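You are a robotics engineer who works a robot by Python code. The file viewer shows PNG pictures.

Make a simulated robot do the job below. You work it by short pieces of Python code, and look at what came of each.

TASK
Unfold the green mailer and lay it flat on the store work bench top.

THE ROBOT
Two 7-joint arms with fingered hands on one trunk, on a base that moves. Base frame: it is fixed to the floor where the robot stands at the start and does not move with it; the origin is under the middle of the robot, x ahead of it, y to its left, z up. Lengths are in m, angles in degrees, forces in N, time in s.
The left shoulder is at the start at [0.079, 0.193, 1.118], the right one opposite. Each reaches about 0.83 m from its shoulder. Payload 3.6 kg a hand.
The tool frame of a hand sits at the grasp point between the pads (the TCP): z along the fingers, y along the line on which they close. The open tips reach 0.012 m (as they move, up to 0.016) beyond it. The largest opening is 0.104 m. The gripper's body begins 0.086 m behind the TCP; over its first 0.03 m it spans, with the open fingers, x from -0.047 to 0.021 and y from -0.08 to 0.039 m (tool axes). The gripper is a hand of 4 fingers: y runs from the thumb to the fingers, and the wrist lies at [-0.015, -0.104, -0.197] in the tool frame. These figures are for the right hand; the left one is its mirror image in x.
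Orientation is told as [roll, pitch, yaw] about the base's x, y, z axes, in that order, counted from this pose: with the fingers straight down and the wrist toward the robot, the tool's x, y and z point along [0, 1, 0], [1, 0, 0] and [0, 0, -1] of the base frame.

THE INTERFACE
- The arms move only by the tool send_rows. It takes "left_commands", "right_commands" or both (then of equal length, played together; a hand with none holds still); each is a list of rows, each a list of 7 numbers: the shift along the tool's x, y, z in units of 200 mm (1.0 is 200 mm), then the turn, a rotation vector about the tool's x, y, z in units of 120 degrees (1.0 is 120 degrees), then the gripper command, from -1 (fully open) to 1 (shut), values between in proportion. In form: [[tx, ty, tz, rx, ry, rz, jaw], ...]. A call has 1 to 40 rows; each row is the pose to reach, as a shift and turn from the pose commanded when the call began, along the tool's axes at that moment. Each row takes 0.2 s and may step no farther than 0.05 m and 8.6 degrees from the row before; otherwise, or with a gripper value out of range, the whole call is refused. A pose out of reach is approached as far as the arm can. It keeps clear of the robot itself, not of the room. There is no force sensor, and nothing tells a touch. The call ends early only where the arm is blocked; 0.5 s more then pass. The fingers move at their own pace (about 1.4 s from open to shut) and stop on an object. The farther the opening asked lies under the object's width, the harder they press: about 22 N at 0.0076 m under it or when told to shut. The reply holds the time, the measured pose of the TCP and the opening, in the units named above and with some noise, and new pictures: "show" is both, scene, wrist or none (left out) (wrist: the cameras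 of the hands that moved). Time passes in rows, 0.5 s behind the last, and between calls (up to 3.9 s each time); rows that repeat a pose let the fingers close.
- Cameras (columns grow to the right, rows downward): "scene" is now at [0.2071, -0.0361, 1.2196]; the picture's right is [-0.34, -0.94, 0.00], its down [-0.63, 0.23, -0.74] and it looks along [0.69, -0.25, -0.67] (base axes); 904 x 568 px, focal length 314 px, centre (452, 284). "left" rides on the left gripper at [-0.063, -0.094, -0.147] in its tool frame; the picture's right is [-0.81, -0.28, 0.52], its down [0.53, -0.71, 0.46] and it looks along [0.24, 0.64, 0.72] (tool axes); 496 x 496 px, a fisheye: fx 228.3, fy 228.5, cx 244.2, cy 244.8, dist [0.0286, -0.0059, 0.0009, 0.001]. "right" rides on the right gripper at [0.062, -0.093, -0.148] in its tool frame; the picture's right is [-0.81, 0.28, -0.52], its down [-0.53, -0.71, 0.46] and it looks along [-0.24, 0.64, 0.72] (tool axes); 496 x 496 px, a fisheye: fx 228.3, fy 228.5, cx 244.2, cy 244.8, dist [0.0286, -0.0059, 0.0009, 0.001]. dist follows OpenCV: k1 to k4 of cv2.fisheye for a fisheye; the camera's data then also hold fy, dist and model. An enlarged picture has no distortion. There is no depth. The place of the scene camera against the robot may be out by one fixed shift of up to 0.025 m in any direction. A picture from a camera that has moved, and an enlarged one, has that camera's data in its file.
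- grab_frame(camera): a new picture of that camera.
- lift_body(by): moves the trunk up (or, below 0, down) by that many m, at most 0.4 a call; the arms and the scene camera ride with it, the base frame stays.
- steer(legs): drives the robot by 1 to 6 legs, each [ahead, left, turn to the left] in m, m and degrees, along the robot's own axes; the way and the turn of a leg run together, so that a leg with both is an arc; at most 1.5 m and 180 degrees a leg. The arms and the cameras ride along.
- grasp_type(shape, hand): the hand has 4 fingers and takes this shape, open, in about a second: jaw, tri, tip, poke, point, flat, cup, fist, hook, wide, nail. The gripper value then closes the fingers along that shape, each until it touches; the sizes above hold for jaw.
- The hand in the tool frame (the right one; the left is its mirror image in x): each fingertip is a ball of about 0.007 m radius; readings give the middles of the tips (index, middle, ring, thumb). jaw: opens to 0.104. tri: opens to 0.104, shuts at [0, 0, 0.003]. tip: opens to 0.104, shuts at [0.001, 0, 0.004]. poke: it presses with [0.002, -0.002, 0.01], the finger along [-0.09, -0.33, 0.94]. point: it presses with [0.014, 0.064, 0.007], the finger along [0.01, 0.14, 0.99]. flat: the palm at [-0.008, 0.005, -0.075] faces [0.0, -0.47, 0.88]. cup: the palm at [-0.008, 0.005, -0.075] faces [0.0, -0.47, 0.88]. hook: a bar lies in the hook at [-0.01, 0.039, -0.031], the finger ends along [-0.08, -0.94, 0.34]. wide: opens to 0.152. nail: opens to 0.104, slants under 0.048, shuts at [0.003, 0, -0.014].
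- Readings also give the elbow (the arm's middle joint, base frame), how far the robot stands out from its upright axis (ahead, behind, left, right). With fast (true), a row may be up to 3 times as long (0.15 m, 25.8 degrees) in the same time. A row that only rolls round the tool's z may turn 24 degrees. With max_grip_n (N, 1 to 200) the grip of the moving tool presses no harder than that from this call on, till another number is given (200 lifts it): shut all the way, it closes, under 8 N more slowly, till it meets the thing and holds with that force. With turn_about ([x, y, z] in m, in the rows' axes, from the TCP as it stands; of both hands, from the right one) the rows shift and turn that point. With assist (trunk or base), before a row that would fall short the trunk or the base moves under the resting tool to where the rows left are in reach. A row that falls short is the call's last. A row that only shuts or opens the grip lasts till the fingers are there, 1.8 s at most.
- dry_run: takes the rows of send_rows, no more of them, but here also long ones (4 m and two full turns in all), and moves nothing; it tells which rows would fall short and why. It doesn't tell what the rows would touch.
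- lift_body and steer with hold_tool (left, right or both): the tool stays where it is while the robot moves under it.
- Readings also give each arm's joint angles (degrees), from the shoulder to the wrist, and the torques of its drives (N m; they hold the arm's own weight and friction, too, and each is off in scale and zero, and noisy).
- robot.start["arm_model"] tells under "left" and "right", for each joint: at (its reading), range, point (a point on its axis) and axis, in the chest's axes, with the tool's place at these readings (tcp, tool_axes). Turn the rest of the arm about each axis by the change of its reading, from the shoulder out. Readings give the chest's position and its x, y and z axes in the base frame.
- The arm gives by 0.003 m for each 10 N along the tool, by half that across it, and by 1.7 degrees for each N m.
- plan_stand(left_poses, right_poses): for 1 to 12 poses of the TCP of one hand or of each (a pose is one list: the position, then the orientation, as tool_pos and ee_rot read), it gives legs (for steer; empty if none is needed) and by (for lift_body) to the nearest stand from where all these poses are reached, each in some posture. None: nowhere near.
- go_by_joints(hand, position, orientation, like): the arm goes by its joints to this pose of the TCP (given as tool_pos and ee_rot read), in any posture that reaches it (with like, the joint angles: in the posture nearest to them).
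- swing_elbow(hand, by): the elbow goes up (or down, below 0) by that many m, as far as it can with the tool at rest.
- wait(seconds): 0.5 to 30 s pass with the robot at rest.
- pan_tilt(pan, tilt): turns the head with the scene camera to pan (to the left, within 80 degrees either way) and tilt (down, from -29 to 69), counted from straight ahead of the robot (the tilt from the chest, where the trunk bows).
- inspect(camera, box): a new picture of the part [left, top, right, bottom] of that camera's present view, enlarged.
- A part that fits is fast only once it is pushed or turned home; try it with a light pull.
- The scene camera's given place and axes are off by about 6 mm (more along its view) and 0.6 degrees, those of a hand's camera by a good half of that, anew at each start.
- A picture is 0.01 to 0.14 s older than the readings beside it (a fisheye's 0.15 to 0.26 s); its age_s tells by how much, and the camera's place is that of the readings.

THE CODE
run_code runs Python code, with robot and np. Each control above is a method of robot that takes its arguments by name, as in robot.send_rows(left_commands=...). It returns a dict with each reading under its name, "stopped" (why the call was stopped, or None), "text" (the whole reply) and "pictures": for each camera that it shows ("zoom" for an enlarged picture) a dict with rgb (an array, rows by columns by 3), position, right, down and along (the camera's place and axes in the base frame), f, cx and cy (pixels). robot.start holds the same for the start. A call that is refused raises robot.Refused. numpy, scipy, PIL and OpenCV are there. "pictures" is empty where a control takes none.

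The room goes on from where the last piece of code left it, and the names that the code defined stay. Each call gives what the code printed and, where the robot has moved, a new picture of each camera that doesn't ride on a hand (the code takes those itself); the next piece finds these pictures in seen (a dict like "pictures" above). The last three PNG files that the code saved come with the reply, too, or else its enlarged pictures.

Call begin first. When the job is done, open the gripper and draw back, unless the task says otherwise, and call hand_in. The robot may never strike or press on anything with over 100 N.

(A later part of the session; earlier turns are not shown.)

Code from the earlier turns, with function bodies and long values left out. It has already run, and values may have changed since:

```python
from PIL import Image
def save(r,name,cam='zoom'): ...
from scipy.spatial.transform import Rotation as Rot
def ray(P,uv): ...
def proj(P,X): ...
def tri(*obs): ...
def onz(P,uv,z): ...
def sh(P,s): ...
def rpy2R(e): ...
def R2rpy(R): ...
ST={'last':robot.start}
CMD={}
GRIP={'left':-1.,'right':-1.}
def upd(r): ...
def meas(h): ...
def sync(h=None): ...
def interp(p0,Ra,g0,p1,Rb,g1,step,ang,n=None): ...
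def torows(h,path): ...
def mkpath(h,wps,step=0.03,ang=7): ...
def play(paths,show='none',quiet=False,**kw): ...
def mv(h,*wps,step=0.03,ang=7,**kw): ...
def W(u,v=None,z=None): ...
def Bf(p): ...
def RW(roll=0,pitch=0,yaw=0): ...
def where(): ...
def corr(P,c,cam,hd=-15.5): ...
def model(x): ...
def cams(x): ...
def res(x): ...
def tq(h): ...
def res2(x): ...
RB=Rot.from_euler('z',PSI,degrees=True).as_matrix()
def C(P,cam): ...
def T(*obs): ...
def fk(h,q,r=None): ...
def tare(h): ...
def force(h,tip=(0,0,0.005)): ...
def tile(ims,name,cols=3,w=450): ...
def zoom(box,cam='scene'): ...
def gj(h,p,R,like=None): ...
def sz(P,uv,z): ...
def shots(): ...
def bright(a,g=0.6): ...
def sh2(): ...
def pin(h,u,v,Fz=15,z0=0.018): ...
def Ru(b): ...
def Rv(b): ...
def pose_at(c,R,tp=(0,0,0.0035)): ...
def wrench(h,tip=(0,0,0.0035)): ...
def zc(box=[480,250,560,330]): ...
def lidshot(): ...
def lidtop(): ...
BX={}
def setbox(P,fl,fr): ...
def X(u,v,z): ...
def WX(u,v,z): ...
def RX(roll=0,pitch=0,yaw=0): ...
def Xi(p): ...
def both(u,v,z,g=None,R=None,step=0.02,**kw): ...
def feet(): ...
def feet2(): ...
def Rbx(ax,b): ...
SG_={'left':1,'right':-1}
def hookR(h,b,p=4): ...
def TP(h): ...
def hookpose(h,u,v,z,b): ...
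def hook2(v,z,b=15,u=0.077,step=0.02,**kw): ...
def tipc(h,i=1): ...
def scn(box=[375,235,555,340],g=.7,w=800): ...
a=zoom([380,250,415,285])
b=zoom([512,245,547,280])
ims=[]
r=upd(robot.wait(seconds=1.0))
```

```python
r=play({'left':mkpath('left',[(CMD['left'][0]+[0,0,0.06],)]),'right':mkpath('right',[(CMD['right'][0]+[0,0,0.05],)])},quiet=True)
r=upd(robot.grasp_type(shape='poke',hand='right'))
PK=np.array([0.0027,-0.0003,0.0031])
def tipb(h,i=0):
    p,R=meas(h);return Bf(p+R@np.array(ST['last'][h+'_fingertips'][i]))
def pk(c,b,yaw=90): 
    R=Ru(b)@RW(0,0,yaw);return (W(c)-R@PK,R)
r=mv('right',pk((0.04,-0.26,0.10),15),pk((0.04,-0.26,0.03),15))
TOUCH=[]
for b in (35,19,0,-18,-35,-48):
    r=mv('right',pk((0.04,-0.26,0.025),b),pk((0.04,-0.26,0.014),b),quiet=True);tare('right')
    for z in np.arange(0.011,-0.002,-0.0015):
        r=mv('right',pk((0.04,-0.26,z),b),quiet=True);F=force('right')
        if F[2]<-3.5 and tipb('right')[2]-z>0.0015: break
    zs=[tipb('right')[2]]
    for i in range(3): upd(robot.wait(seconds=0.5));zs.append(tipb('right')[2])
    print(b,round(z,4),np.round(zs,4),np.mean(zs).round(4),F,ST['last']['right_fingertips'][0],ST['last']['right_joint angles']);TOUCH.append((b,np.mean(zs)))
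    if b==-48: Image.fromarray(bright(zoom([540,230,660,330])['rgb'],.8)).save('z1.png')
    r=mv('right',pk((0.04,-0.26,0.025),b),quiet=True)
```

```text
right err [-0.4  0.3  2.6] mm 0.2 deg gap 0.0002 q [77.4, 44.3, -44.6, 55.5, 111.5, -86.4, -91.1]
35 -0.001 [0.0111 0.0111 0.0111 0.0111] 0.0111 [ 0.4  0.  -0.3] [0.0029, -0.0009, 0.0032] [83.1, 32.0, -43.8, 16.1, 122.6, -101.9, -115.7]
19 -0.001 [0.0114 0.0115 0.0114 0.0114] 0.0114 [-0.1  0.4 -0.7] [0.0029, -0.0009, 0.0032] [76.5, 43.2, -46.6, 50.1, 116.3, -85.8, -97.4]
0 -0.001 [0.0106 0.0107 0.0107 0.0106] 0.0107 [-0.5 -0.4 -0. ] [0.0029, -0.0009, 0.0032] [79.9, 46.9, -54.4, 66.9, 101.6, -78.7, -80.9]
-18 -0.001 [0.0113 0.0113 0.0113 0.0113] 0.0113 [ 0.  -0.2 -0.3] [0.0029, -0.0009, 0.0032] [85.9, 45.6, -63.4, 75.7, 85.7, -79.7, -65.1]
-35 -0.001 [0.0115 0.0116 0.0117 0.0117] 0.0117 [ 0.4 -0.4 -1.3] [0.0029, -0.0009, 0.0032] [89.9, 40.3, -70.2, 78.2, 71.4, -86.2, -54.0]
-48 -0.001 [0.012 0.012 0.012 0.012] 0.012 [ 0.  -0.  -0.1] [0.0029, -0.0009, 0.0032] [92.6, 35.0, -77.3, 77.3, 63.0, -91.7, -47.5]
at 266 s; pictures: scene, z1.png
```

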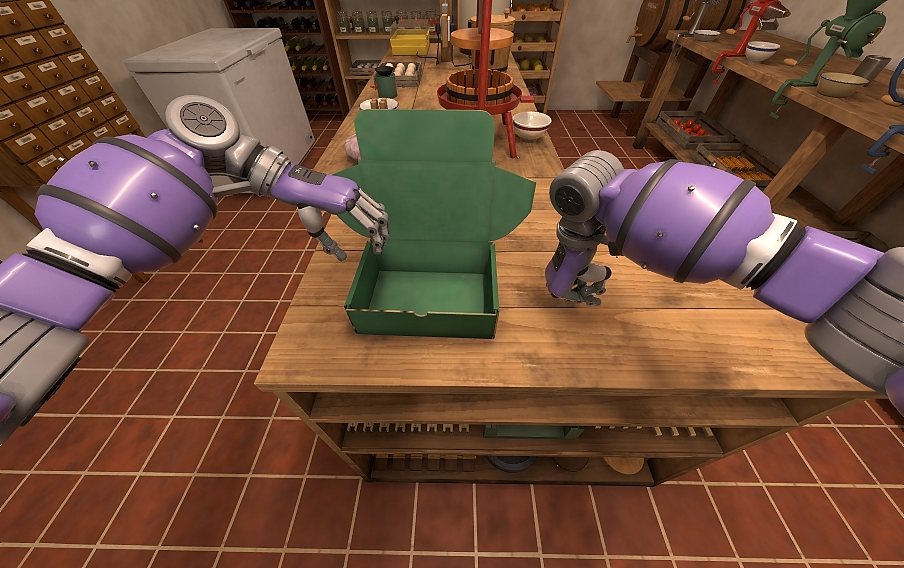

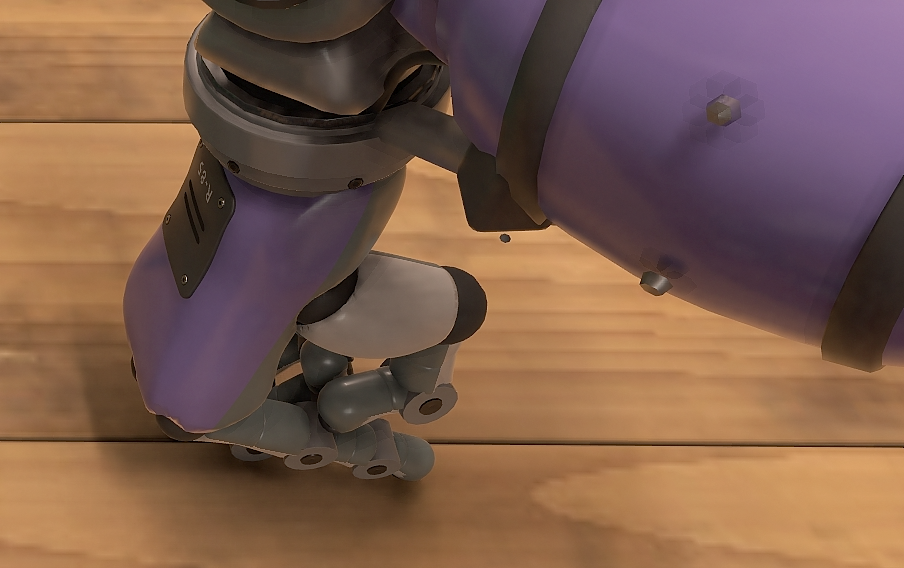

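```python
print([k for k in r.keys()]);print(r['text'][-700:])
print(meas('right')[0]-CMD['right'][0])
KNOWN=set(r.keys())|{'left joints allow a turn about the tool\'s z of','right joints allow a turn about the tool\'s z of'}
_send=robot.send_rows
def play(paths,show='none',quiet=False,tol=0.02,**kw):
    n=max(len(v) for v in paths.values())
    paths={h:v+[v[-1]]*(n-len(v)) for h,v in paths.items()}
    for i in range(0,n,40):
        a={h+'_commands':torows(h,v[i:i+40]) for h,v in paths.items()}
        if show!='none': a['show']=show
        r=upd(robot.send_rows(**a,**kw))
        bad=False
        extra=[k for k in r if k not in KNOWN]
        if extra: print('EXTRA',{k:r[k] for k in extra})
        if 'short' in r['text'] or 'reach' in r['text']: bad=True;print([l for l in r['text'].split('\n') if 'short' in l or 'reach' in l])
        for h,v in paths.items():
            p,R,g=v[i:i+40][-1]; CMD[h]=(p,R); GRIP[h]=g
            pm,Rm=meas(h); e=pm-p; ea=np.degrees(np.linalg.norm(Rot.from_matrix(R.T@Rm).as_rotvec()))
            if not quiet or r['stopped']: print(h,'err',np.round(e*1000,1),'mm %.1f deg'%ea,'gap',r[h+'_finger_gap'],'q',r[h+'_joint angles'])
            if r['stopped'] or np.linalg.norm(e)>tol or ea>8: bad=True
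        if bad:
            print('STOP',r['stopped'],{h:(Bf(meas(h)[0]),Bf(CMD[h][0])) for h in paths})
            for h in paths: sync(h)
            raise RuntimeError('move fell short')
    return r
sync('right');TOUCH=[]
for b in (-48,-35,-18,0,15):
    r=mv('right',pk((0.02,-0.25,0.025),b),pk((0.02,-0.25,0.015),b),quiet=True);tare('right');e0=tipb('right')[2]-0.015
    for z in np.arange(0.011,-0.002,-0.0015):
        r=mv('right',pk((0.02,-0.25,z),b),quiet=True);F=force('right')
        if F[2]<-3 and tipb('right')[2]-z-e0>0.0015: break
    print(b,round(e0,4),round(z,4),tipb('right'),F,ST['last']['right_fingertips'][0],ST['last']['right_joint angles']);TOUCH.append((b,tipb('right')[2]))
    r=mv('right',pk((0.02,-0.25,0.025),b),quiet=True)
```

```text
['stopped', 'text', 't', 'left_tool_pos', 'left_ee_rot', 'left_finger_gap', 'left_shape', 'left_fingertips', 'left_joint angles', 'left_joint torques', 'left_elbow', 'right_tool_pos', 'right_ee_rot', 'right_finger_gap', 'right_shape', 'right_fingertips', 'right_joint angles', 'right_joint torques', 'right_elbow', "right joints allow a turn about the tool's z of", 'trunk travel left (down, up)', 'robot x, y, heading', 'stands out', 'chest position', 'chest axes', 'head pan, tilt', 'pictures']
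1]
right_finger_gap: 0.0002
right_shape: poke
right_fingertips: [[0.0029, -0.0009, 0.0032], [-0.0096, -0.0041, -0.0475], [-0.0248, -0.0062, -0.0545], [0.0056, -0.0038, -0.041]]
right_joint angles: [94.5, 36.0, -76.0, 79.7, 64.2, -94.8, -46.9]
right_joint torques: [14.33, 1.39, 4.29, 0.9, -0.13, -0.13, -0.1]
right_elbow: [0.2548, -0.4897, 1.092]
right joints allow a turn about the tool's z of: [210.0, -60.0]
trunk travel left (down, up): [-0.417, 0.119]
robot x, y, heading: [0.0384, -0.0639, -15.3]
stands out: [0.63, 0.26, 0.43, 0.426]
chest position: [0.0898, -0.0773, 1.195]
chest axes: [[0.8614, -0.2379, -0.4488], [0.2662, 0.9639, 0.0], [0.4327, -0.1194, 0.8936]]
head pan, tilt: [0.0, 48.1]
[-0.0029  0.0024  0.0119]
-48 0.0003 0.0065 [ 0.0197 -0.25    0.0092] [ 0.8  0.4 -4.4] [0.0029, -0.0009, 0.0032] [91.1, 36.3, -76.7, 82.4, 62.3, -92.7, -44.0]
-35 0.0008 0.0035 [ 0.0193 -0.2498  0.0075] [ 0.5 -1.3 -4. ] [0.0039, -0.0032, 0.0024] [88.8, 41.6, -71.5, 82.9, 71.5, -85.5, -50.4]
-18 -0.0012 0.005 [ 0.0204 -0.2501  0.0081] [ 0.4 -0.8 -3.6] [0.0026, -0.0015, 0.002] [83.7, 47.0, -62.9, 80.8, 84.5, -78.9, -61.8]
0 -0.0013 0.0035 [ 0.0199 -0.2496  0.0072] [-0.7 -1.8 -4.2] [0.0029, -0.0014, 0.0021] [78.4, 49.5, -56.0, 72.9, 102.6, -75.7, -77.6]
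15 0.0014 0.002 [ 0.0206 -0.25    0.0056] [ 0.8 -0.5 -5.1] [0.0021, 0.0, 0.0031] [73.4, 47.4, -48.4, 62.0, 114.9, -79.9, -91.1]
at 288 s; pictures: scene
```

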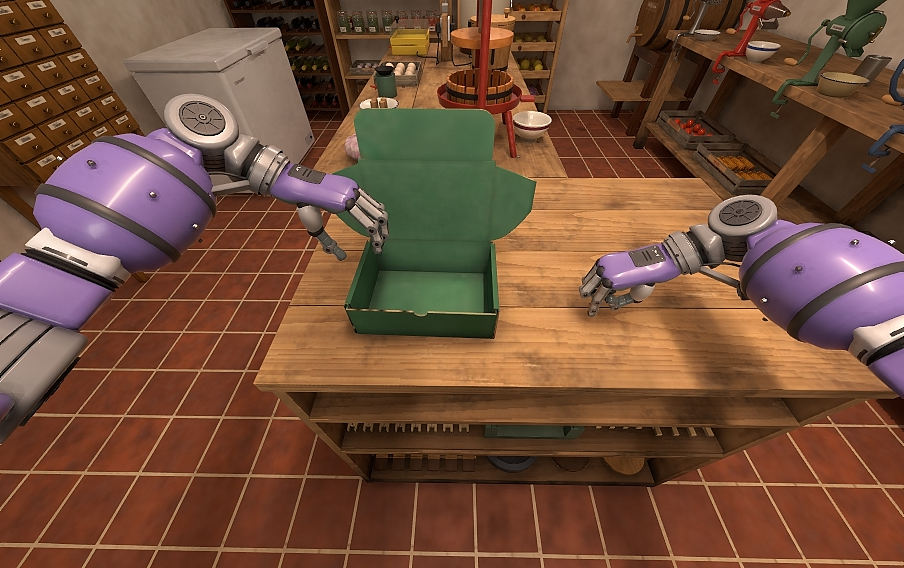

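```python
r=mv('right',pk((0.02,-0.22,0.13),0))
r=upd(robot.grasp_type(shape='jaw',hand='right'));GRIP['right']=-1
r=mv('right',(None,None,0.2),quiet=True)
r=mv('left',(W(0.04,0.22,0.16),RW(0,0,-70)))
SJ=zoom([330,235,520,355]);Image.fromarray(SJ['rgb']).save('z1.png')
```

```text
right err [-0.1  1.4  0. ] mm 0.3 deg gap 0.0002 q [88.7, 51.3, -53.0, 84.1, 103.8, -84.4, -61.4]
left err [-2.7  1.4  1.3] mm 0.5 deg gap 0.0467 q [85.1, 49.4, -42.7, 87.7, 93.3, -82.5, -42.3]
at 294 s; pictures: scene, z1.png
```

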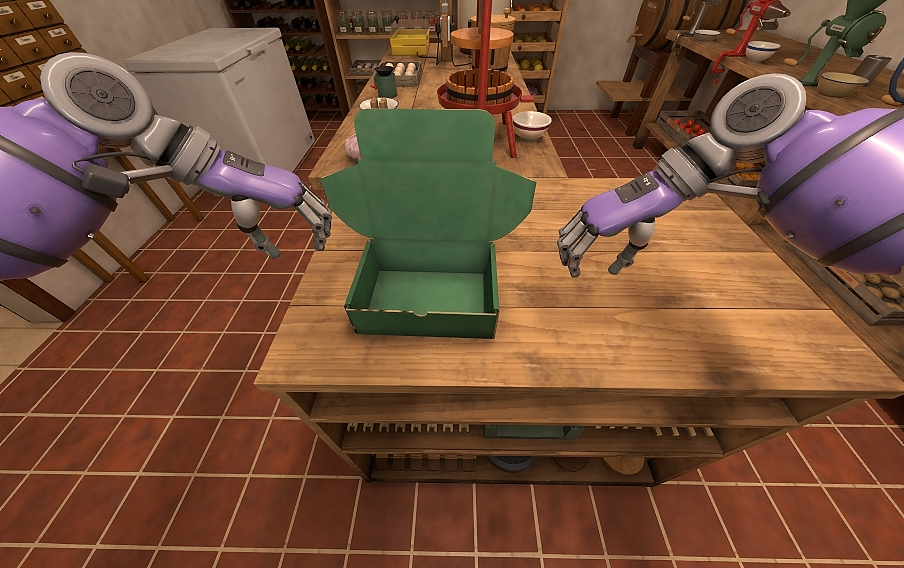

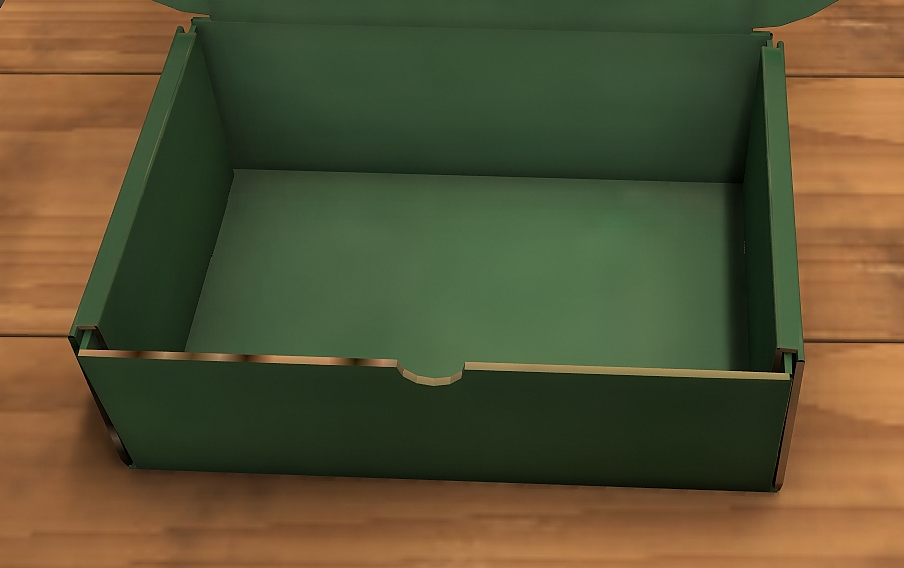

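```python
sync()
setbox(SJ,(129,467),(780,491))
Rr=hookR('right',0,3)
def at(c,R,tp=(0,0,0.0035)): return (WX(*c)-R@np.array(tp),R)
r=mv('right',at((0.068,-0.115,0.12),Rr),at((0.068,-0.115,0.068),Rr))
r=mv('right',(None,None,1))
BX['o']=np.array([-0.005,-0.03,0]);BX['yaw']=0;BX['R']=np.eye(3)
Rr=hookR('right',0,3)
r=mv('right',at((0.068,-0.115,0.068),Rr),step=0.012)
r=mv('left',(None,None,1),quiet=True)
SK=zoom([370,235,560,355]);Image.fromarray(SK['rgb']).save('z1.png')
```

```text
[-0.014   0.0389  0.    ] -1.9180446118443475 0.23806273572156253
right err [ 0.5 -3.9  2.4] mm 0.2 deg gap 0.0421 q [90.1, 31.9, -61.5, 74.6, 95.6, -75.3, -52.7]
right err [ 0.1 -4.1  2.4] mm 0.3 deg gap 0.003 q [90.0, 31.9, -61.4, 74.7, 95.6, -75.3, -52.7]
right err [-0.9 -2.5  3.1] mm 0.3 deg gap 0.0017 q [90.0, 35.7, -58.3, 68.1, 98.9, -80.9, -63.9]
at 302 s; pictures: scene, z1.png
```

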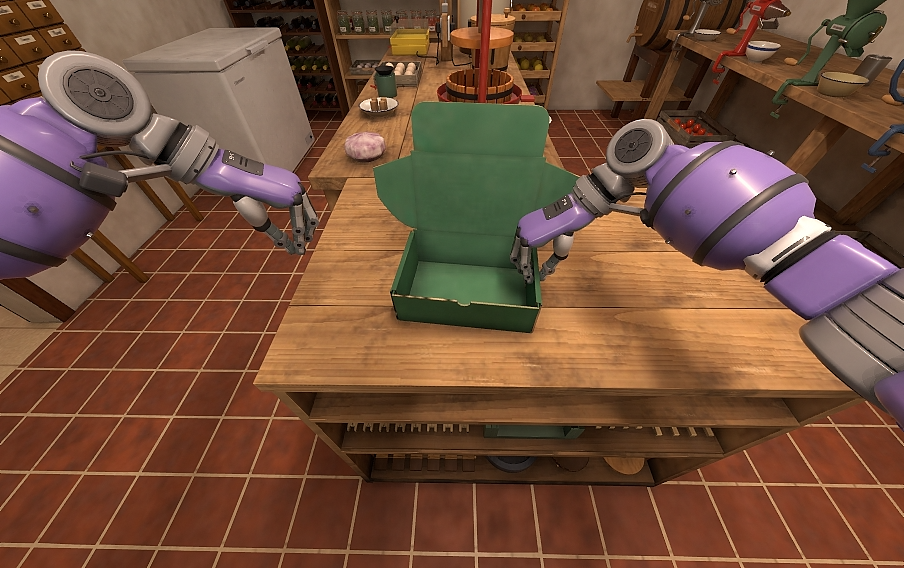

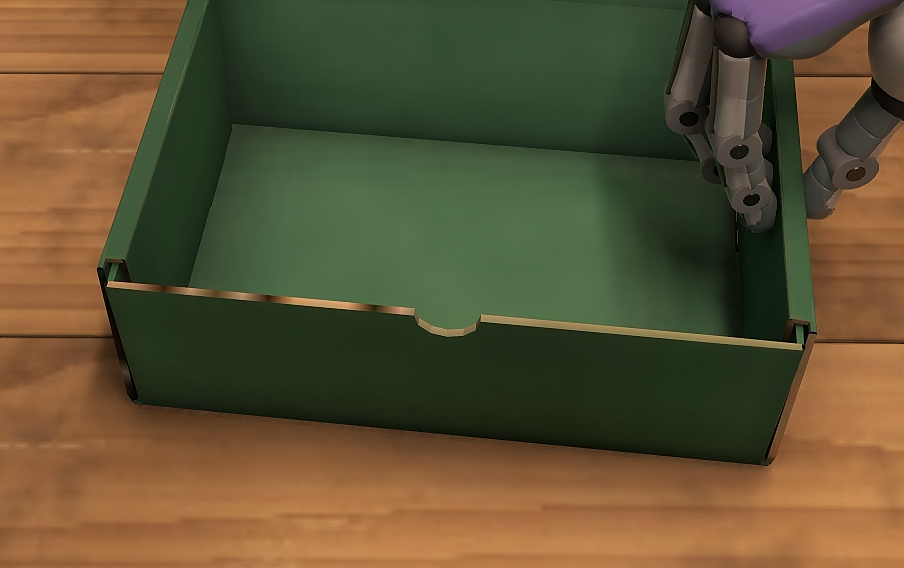

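```python
r=mv('right',(CMD['right'][0]+[0,0,-0.002],Rbx('z',7)@CMD['right'][1]),ang=3)
print(r['right_fingertips'])
r=mv('right',(None,None,0.2),quiet=True)
def settle(h,n=1):
    p,R=CMD[h]
    for i in range(n):
        sync(h);mv(h,(p,R),quiet=True)
    e=meas(h)[0]-p;return e
r=mv('right',(CMD['right'][0]+[0,0,0.05],),quiet=True);print(settle('right'))
SK=zoom([370,235,560,355]);Image.fromarray(SK['rgb']).save('z1.png')
```

```text
right err [ 0.7 -1.1  3.6] mm 0.4 deg gap 0.0019 q [91.6, 32.5, -58.7, 62.1, 100.0, -85.7, -71.9]
[[0.0072, 0.0077, 0.0038], [-0.0108, 0.005, 0.0037], [-0.0271, 0.0033, -0.0009], [0.0013, -0.0118, 0.0017]]
[ 0.0006 -0.0013 -0.0011]
at 306 s; pictures: scene, z1.png
```

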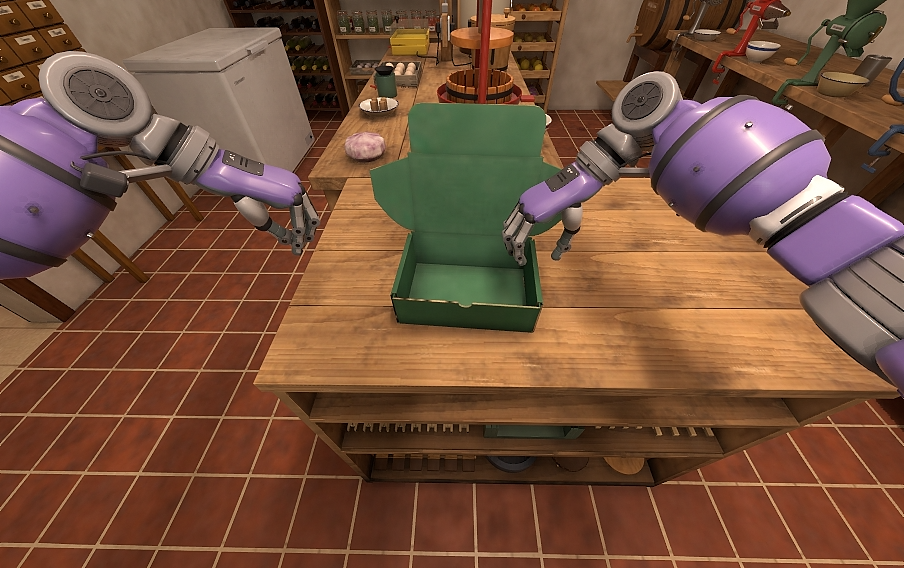

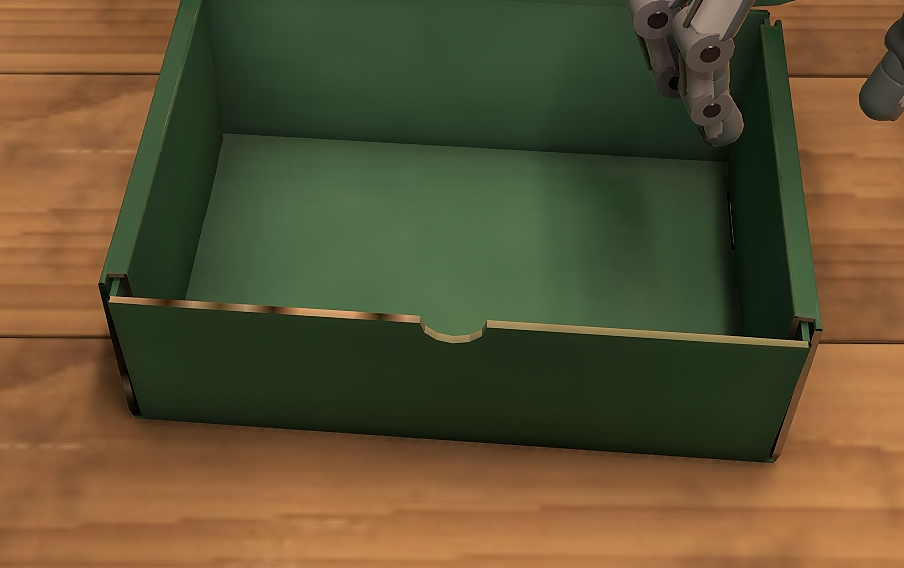

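```python
setbox(SK,(136,416),(775,461))
Rr=hookR('right',15,3)
r=mv('right',at((0.068,-0.115,0.11),Rr),quiet=True)
Rl=RX(0,0,-80)
r=mv('left',(WX(0.085,0.0,0.14),Rl),(WX(0.088,-0.035,0.03),),quiet=True);print(settle('left'))
c=X(0.088,-0.035,0);pin('left',c[0],c[1],36)
r=mv('right',at((0.068,-0.115,0.067),Rr),step=0.015)
tare('right');r=mv('right',(None,None,1));print(r['right_fingertips'],force('right'))
def foot(h='left',s=-1,u=0.045,w=20):
    P=C(robot.grab_frame(camera=h)['pictures'][h],h);uv=proj(P,WX(u,s*0.11,0.004))
    return bright(zoom([int(uv[0]-w),int(uv[1]-w),int(uv[0]+w),int(uv[1]+w)],h)['rgb'],.5)
ims=[foot()]
for z in np.arange(0.070,0.098,0.003):
    r=mv('right',at((0.068,-0.115,z),Rr),quiet=True);F=force('right');print(round(z,3),tipc('right',0),tipc('right',3),F,force('left'),r['right_finger_gap'])
    ims.append(foot())
    if F[2]>27 or (z>0.08 and F[2]<3): break
tile(ims,'t.png',4,450)
```

```text
[ 0.0042 -0.03    0.    ] -4.29696653494927 0.23749162077243668
[0.0016 0.0017 0.0008]
pin left -0.006 [ 0.0903 -0.0722  0.0124] [  5.9  -4.9 -36.3]
right err [-3.7  1.2  0.7] mm 0.6 deg gap 0.0413 q [81.7, 38.3, -49.9, 65.5, 109.4, -76.7, -72.2]
right err [-1.7  1.7  0.2] mm 0.4 deg gap 0.0044 q [82.1, 37.9, -50.1, 65.0, 108.9, -77.0, -72.2]
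[[0.0056, 0.0101, 0.0043], [-0.0111, 0.0097, 0.0037], [-0.0281, 0.0106, -0.0003], [0.0014, -0.0088, 0.0027]] [ 3.7  0.  -0.1]
0.07 [ 0.0601 -0.1042  0.0696] [ 0.0658 -0.1227  0.0659] [ 1.9 -0.3  4.6] [  6.3  -5.7 -35.7] 0.0043
0.073 [ 0.0621 -0.1064  0.071 ] [ 0.0678 -0.1249  0.0673] [ 1.1 -0.5 10.6] [  4.7  -4.5 -36.4] 0.004
0.076 [ 0.0627 -0.1057  0.0707] [ 0.0679 -0.1248  0.0663] [-0.6  0.4 16.3] [  4.1  -4.3 -36.6] 0.0038
0.079 [ 0.0621 -0.1067  0.0748] [ 0.0686 -0.1264  0.069 ] [-2.1  2.3 18.1] [  4.   -4.2 -36.6] 0.0029
0.082 [ 0.0615 -0.1049  0.0792] [ 0.068  -0.1245  0.0734] [-2.2  1.8 17. ] [  3.4  -4.4 -37.2] 0.0029
0.085 [ 0.063  -0.1088  0.0919] [ 0.0681 -0.1161  0.0902] [-1.1 -2.  -0.5] [  0.6  -3.  -35.4] 0.0029
at 322 s; pictures: scene, t.png
```

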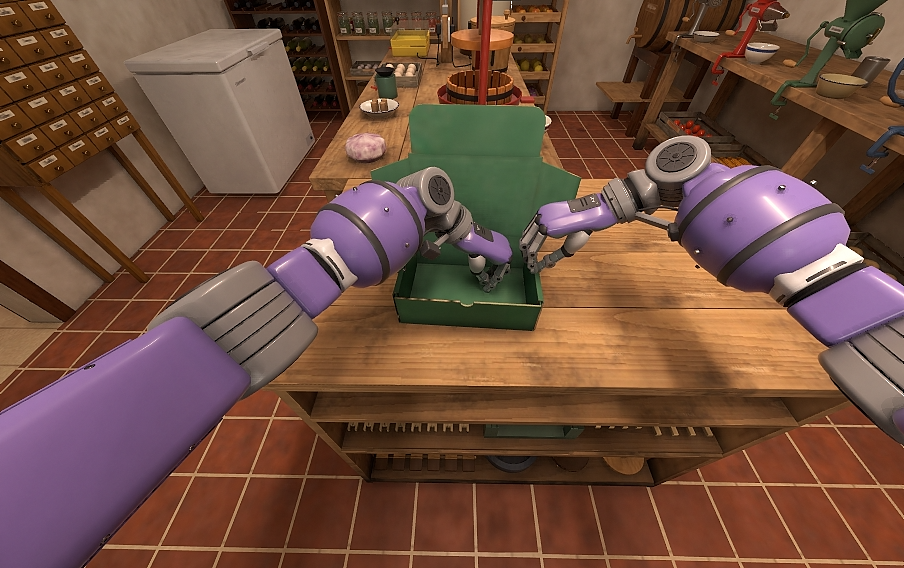

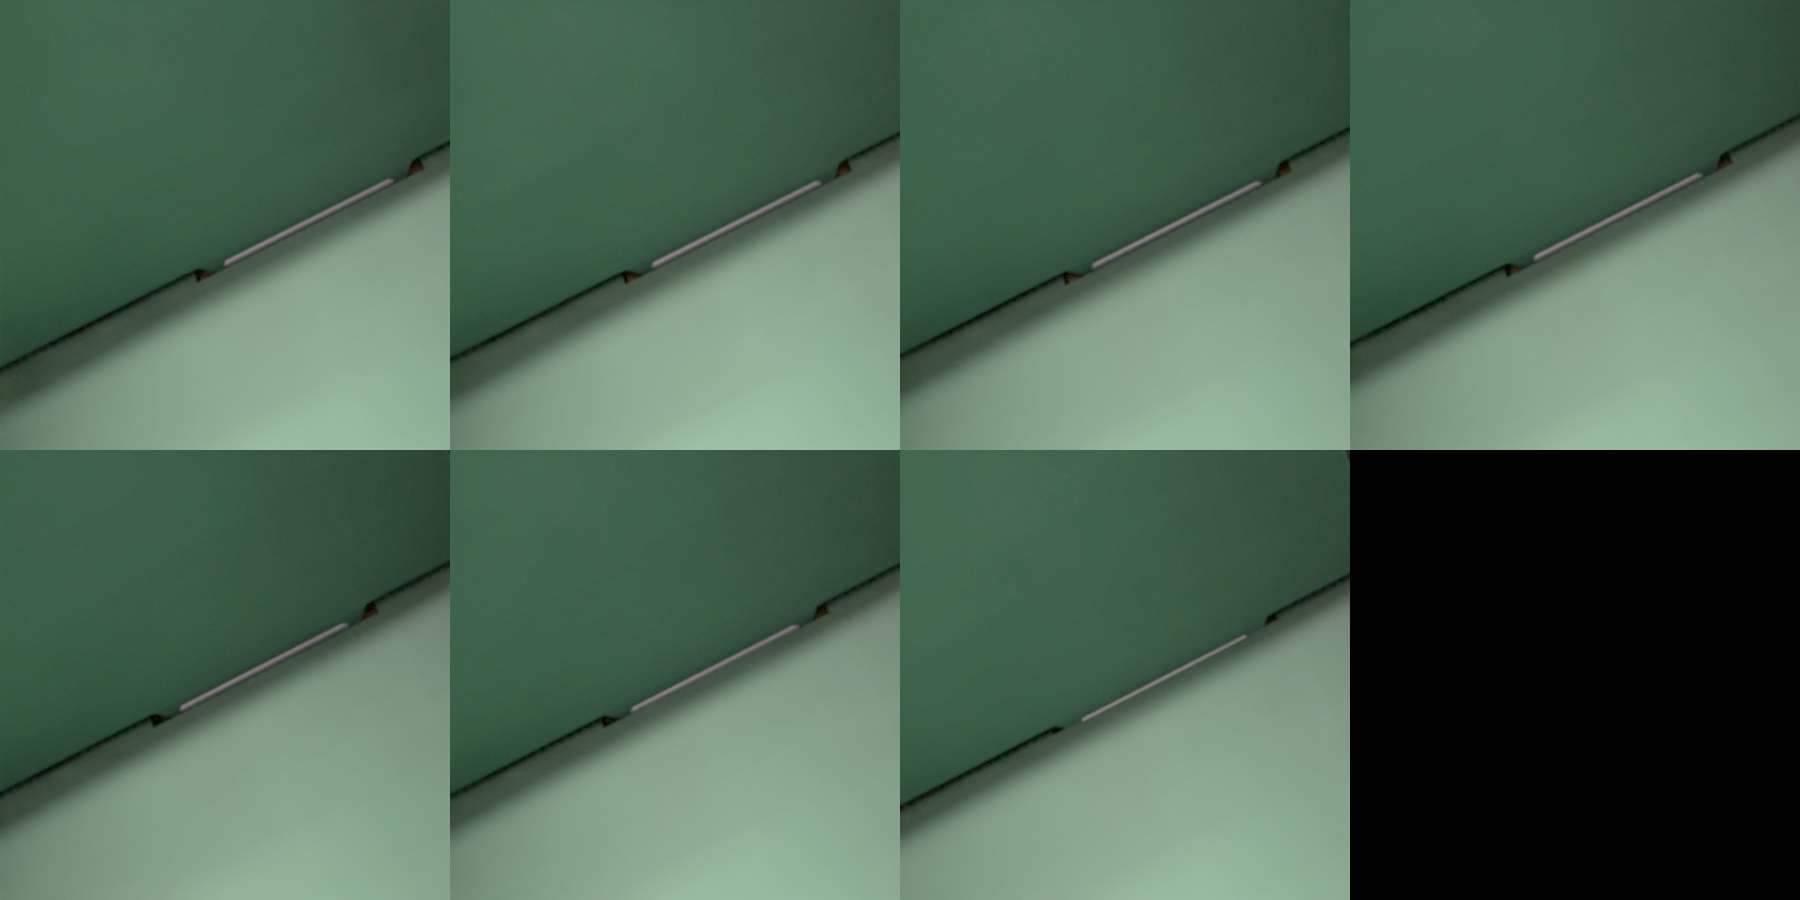

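```python
r=mv('right',(CMD['right'][0]+[0,0,0.04],),quiet=True)
r=mv('left',(WX(0.088,-0.035,0.02),),step=0.008,quiet=True);r=mv('left',(WX(0.08,-0.02,0.13),),(W(0.03,0.2,0.16),RW(0,0,-70)),quiet=True)
r=mv('right',(W(-0.05,-0.15,0.22),RW(0,0,90)),quiet=True)
r=upd(robot.grasp_type(shape='hook',hand='right'));GRIP['right']=-1
# turn the hand so that the scene camera sees it side-on
cam=Bf(seen['scene']['position']);print(cam)
Rs=Rv(-35)@RW(0,0,90)
r=mv('right',(W(-0.05,-0.06,0.27),Rs));settle('right')
ims=[]
for g in (-1,0,1):
    r=mv('right',(None,None,g),quiet=True);r=upd(robot.wait(seconds=0.5));print(g,r['right_finger_gap'],r['right_fingertips'])
    P=C(robot.grab_frame(camera='scene')['pictures']['scene'],'scene');p,R=meas('right');uv=proj(P,p+R@[0,0.0,-0.055])
    ims.append(bright(zoom([int(uv[0]-110),int(uv[1]-70),int(uv[0]+110),int(uv[1]+70)])['rgb'],.8))
tile(ims,'t.png',2,800)
```

```text
[-0.3154 -0.0042  0.4597]
right err [-0.2  1.2 -0.5] mm 0.3 deg gap 0.0401 q [100.0, 49.6, -52.9, 133.4, 74.6, -71.7, -19.8]
-1 0.0401 [[0.0075, 0.0329, -0.0155], [-0.0113, 0.0372, -0.0097], [-0.0277, 0.0312, -0.0165], [0.0499, 0.0478, -0.0413]]
0 0.0201 [[0.0064, 0.0114, -0.0333], [-0.0102, 0.0119, -0.0273], [-0.0281, 0.009, -0.0322], [0.0489, 0.0493, -0.0424]]
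1 0.0 [[0.0079, 0.002, -0.0575], [-0.0104, 0.0022, -0.0565], [-0.0267, 0.0004, -0.0587], [0.0385, 0.053, -0.0442]]
at 338 s; pictures: scene, t.png
```

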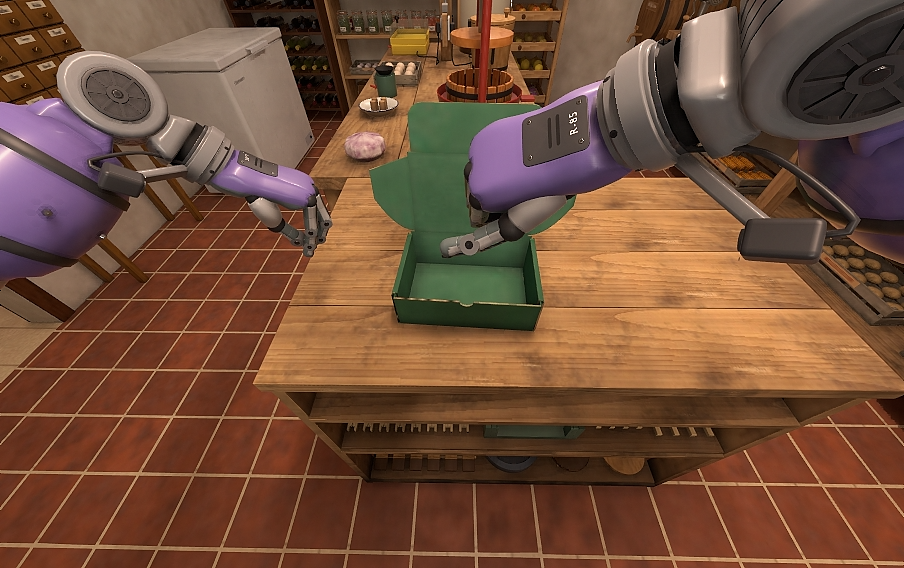

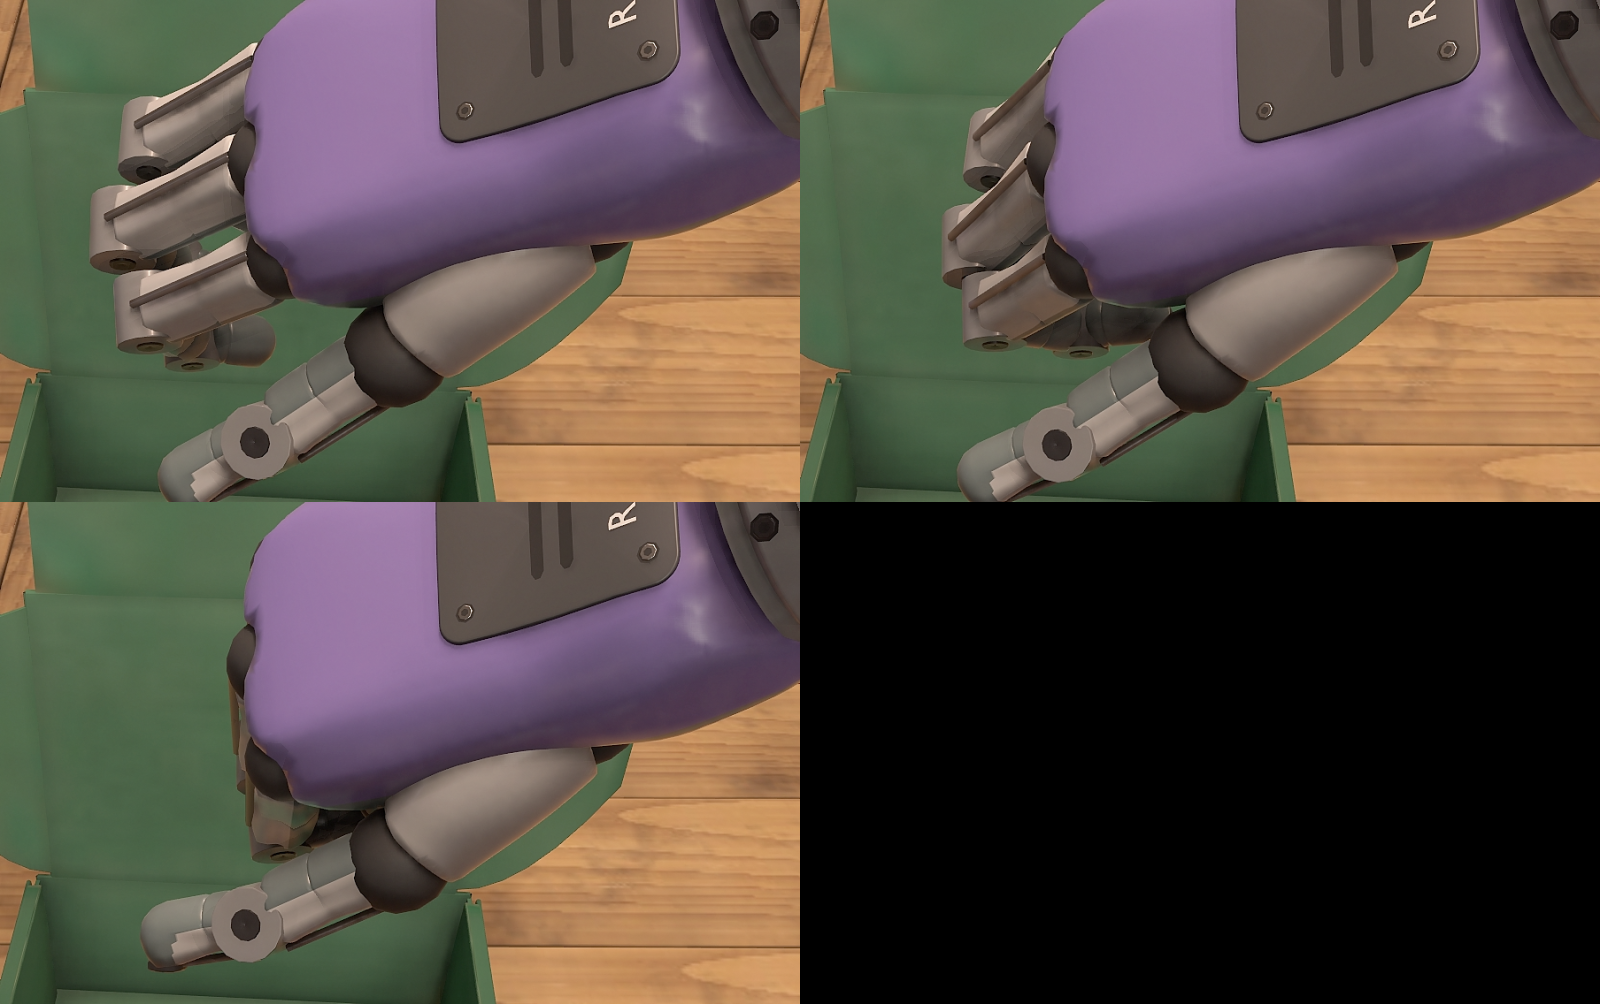

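```python
r=mv('right',(None,None,-1),quiet=True)
Rs=Rv(35)@RW(0,0,90)
r=mv('right',(W(-0.07,-0.03,0.27),Rs));settle('right')
P=C(robot.grab_frame(camera='scene')['pictures']['scene'],'scene');p,R=meas('right')
uv=proj(P,p+R@[0,0.0,-0.055]);HP=zoom([int(uv[0]-130),int(uv[1]-82),int(uv[0]+130),int(uv[1]+82)]);Image.fromarray(bright(HP['rgb'],.8)).save('z1.png')
uv=proj(P,p+R@[0.0075,0.04,-0.018]);HP2=zoom([int(uv[0]-45),int(uv[1]-28),int(uv[0]+45),int(uv[1]+28)]);Image.fromarray(bright(HP2['rgb'],.7)).save('z2.png')
print(R.T@(P['position']-p))
```

```text
right err [ 0.2 -0.5  0.5] mm 0.3 deg gap 0.0395 q [103.6, 27.0, -56.9, 80.9, 121.7, -98.0, -15.7]
[ 0.3046  0.0166 -0.0193]
at 342 s; pictures: scene, z1.png, z2.png
```

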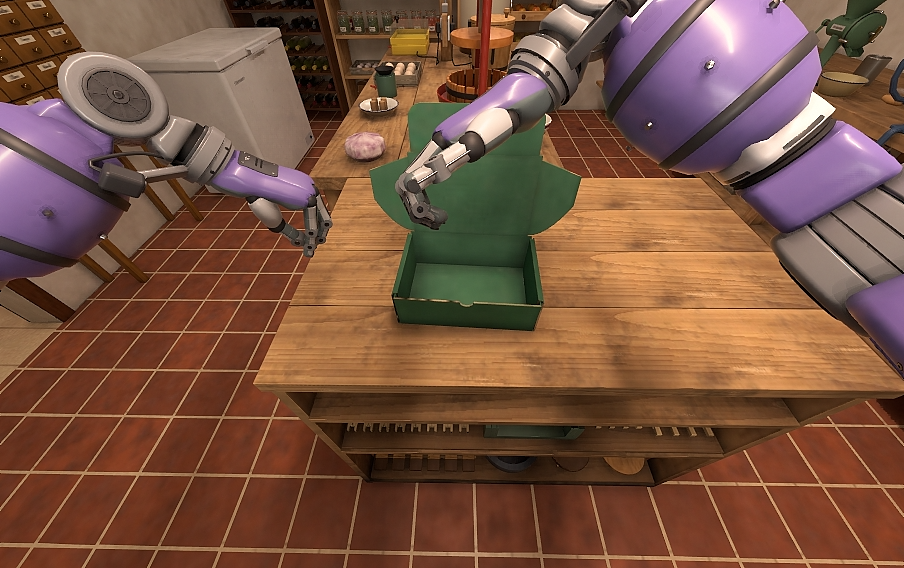

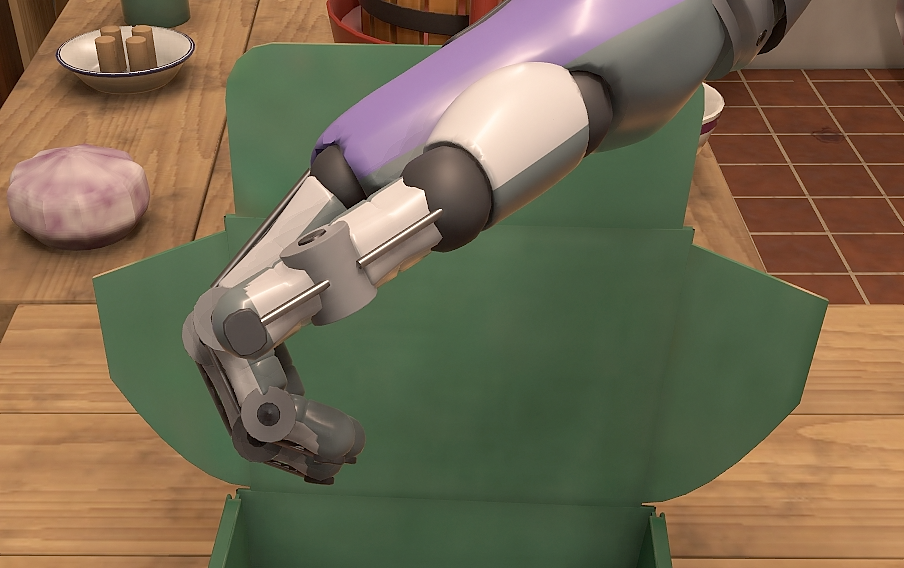

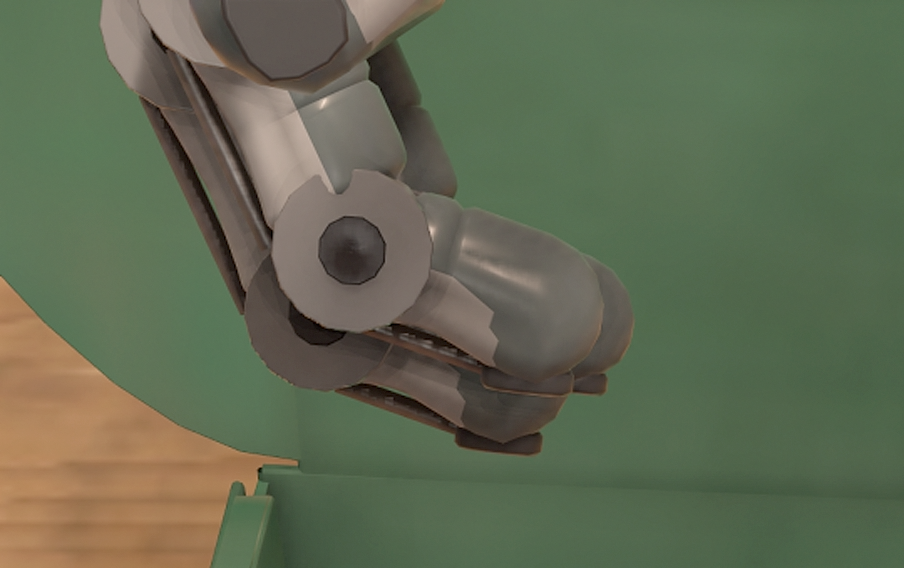

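```python
r=mv('right',(W(-0.03,-0.25,0.2),RW(0,0,70)),quiet=True)
for h in ('left','right'): upd(robot.grasp_type(shape='poke',hand=h));GRIP[h]=-1
r=upd(robot.steer(legs=[[0.04,-0.02,0]]));sync()
def PKh(h): return PK*[-SG_[h],1,1]
def sqR(h): s=SG_[h];return Ru(-s*42)@RW(0,0,-s*70)
def tipto(h,c,R): return (W(c)-R@PKh(h),R)
r=play({h:mkpath(h,[tipto(h,X(0.03,SG_[h]*0.16,0.12),sqR(h)),tipto(h,X(0.03,SG_[h]*0.145,0.055),sqR(h))]) for h in SG_})
for h in SG_: print(settle(h))
SL=zoom([340,240,560,378]);Image.fromarray(SL['rgb']).save('z1.png')
```

```text
left err [ 0.5 -1.4  0.2] mm 0.3 deg gap 0.0 q [54.8, 39.0, -27.5, 76.5, 122.1, -68.0, -71.6]
right err [-1.7  0.2 -0.4] mm 0.2 deg gap 0.0002 q [53.8, 53.0, -39.7, 83.8, 139.4, -58.2, -79.9]
[0.0009 0.     0.0005]
[ 0.0008 -0.0017  0.0006]
at 352 s; pictures: scene, z1.png
```

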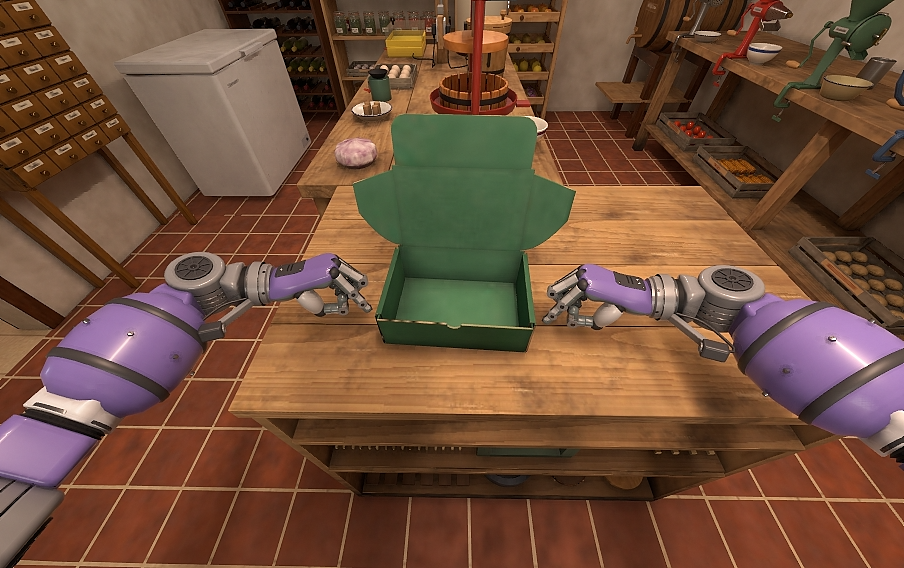

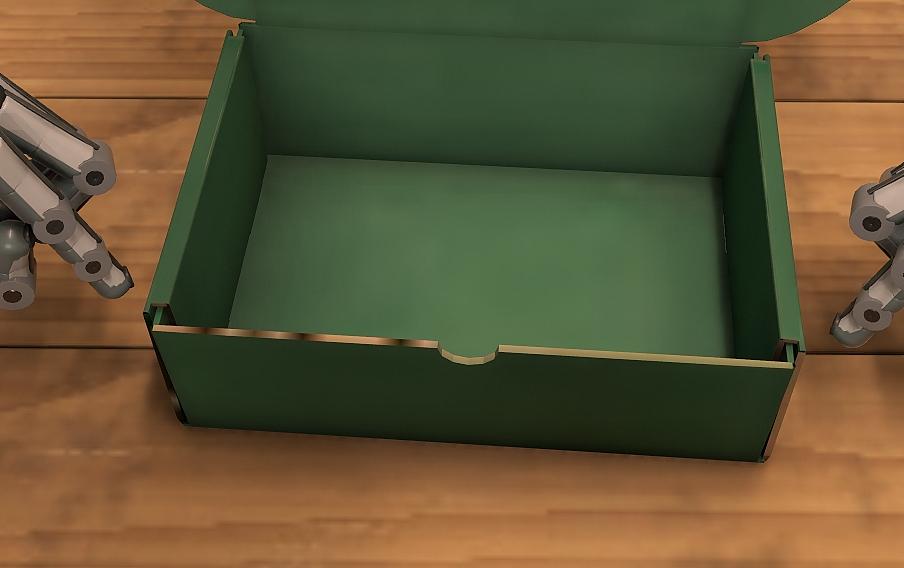

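```python
setbox(SL,(184,425),(765,461))
def sq(uc,v,zc,step=0.015,**kw): return play({h:mkpath(h,[tipto(h,X(uc,SG_[h]*v,zc),sqR(h))],step) for h in SG_},quiet=True,**kw)
sq(0.03,0.134,0.055);tare('left');tare('right')
for v in np.arange(0.130,0.115,-0.002):
    sq(0.03,v,0.055);Fl=force('left');Fr=force('right');print(round(v,3),tipc('left',0),tipc('right',0),Fl,Fr)
    if (Fr[1]-Fl[1])/2>5: break
VS=v
BX['o']=np.array([-0.065,-0.035,0]);BX['yaw']=0;BX['R']=np.eye(3)
sq(0.03,VS,0.055,step=0.008)
def arc(th,uc=0.03,zc=0.055):
    a=np.radians(th);du=uc-0.156
    return 0.156+du*np.cos(a)+zc*np.sin(a),-du*np.sin(a)+zc*np.cos(a)
def tiparc(ths):
    return play({h:mkpath(h,[tipto(h,X(arc(t)[0],SG_[h]*VS,arc(t)[1]),sqR(h)) for t in ths],0.02) for h in SG_},quiet=True)
r=tiparc(np.arange(4,45,4));print(force('left'),force('right'))
```

```text
[ 0.0054 -0.0316  0.    ] -3.470347421519384 0.23718296939476313
0.13 [0.0318 0.1324 0.0541] [ 0.0328 -0.1305  0.0568] [ 0.1 -0.3 -0.3] [ 0.4  1.3 -1. ]
0.128 [0.0314 0.129  0.0529] [ 0.0333 -0.1275  0.0566] [-0.  -0.9 -0.6] [ 0.3  0.9 -0.8]
0.126 [0.0315 0.1285 0.0543] [ 0.0313 -0.1279  0.0554] [-0.  -2.1 -1.4] [-0.4  2.4 -1. ]
0.124 [0.028  0.1272 0.0551] [ 0.0302 -0.1278  0.0552] [-0.4 -3.5 -0.8] [-0.3  3.  -1.3]
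0.122 [0.0279 0.1266 0.0535] [ 0.0311 -0.1271  0.0572] [-0.6 -5.8  0.4] [ 0.9  6.2 -1.7]
[ 0.8 -3.4  0.5] [ 1.1  3.9 -0.9]
at 361 s; pictures: scene
```

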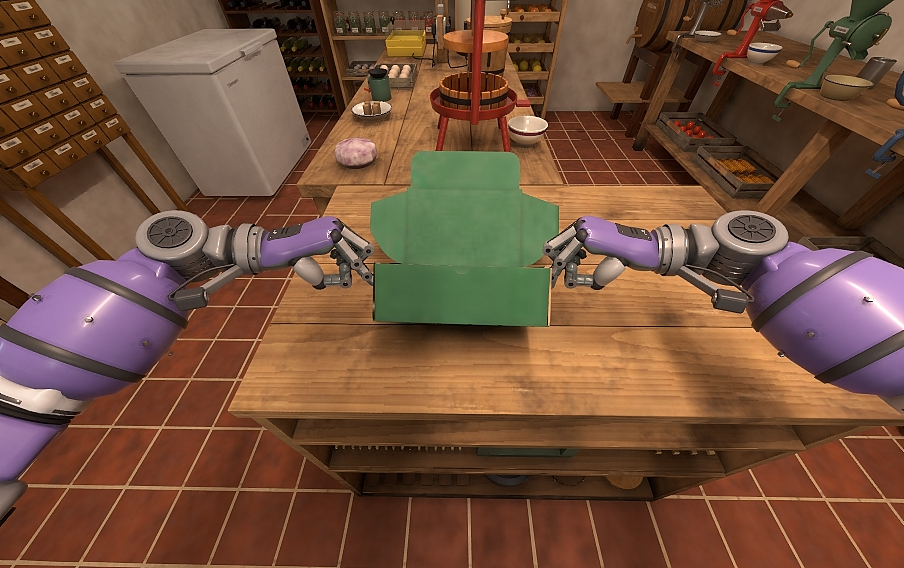

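```python
r=tiparc(np.arange(48,85,4));print(force('left'),force('right'))
u,z=arc(84);sq(u,0.15,z,step=0.008)
SM=zoom([370,235,560,355]);Image.fromarray(bright(SM['rgb'],.7)).save('z1.png')
r=robot.grab_frame(camera='right');save(r,'r.png','right');
```

```text
[ 0.5 -6.4  0. ] [ 1.4  6.5 -0.2]
at 364 s; pictures: scene, z1.png, r.png
```

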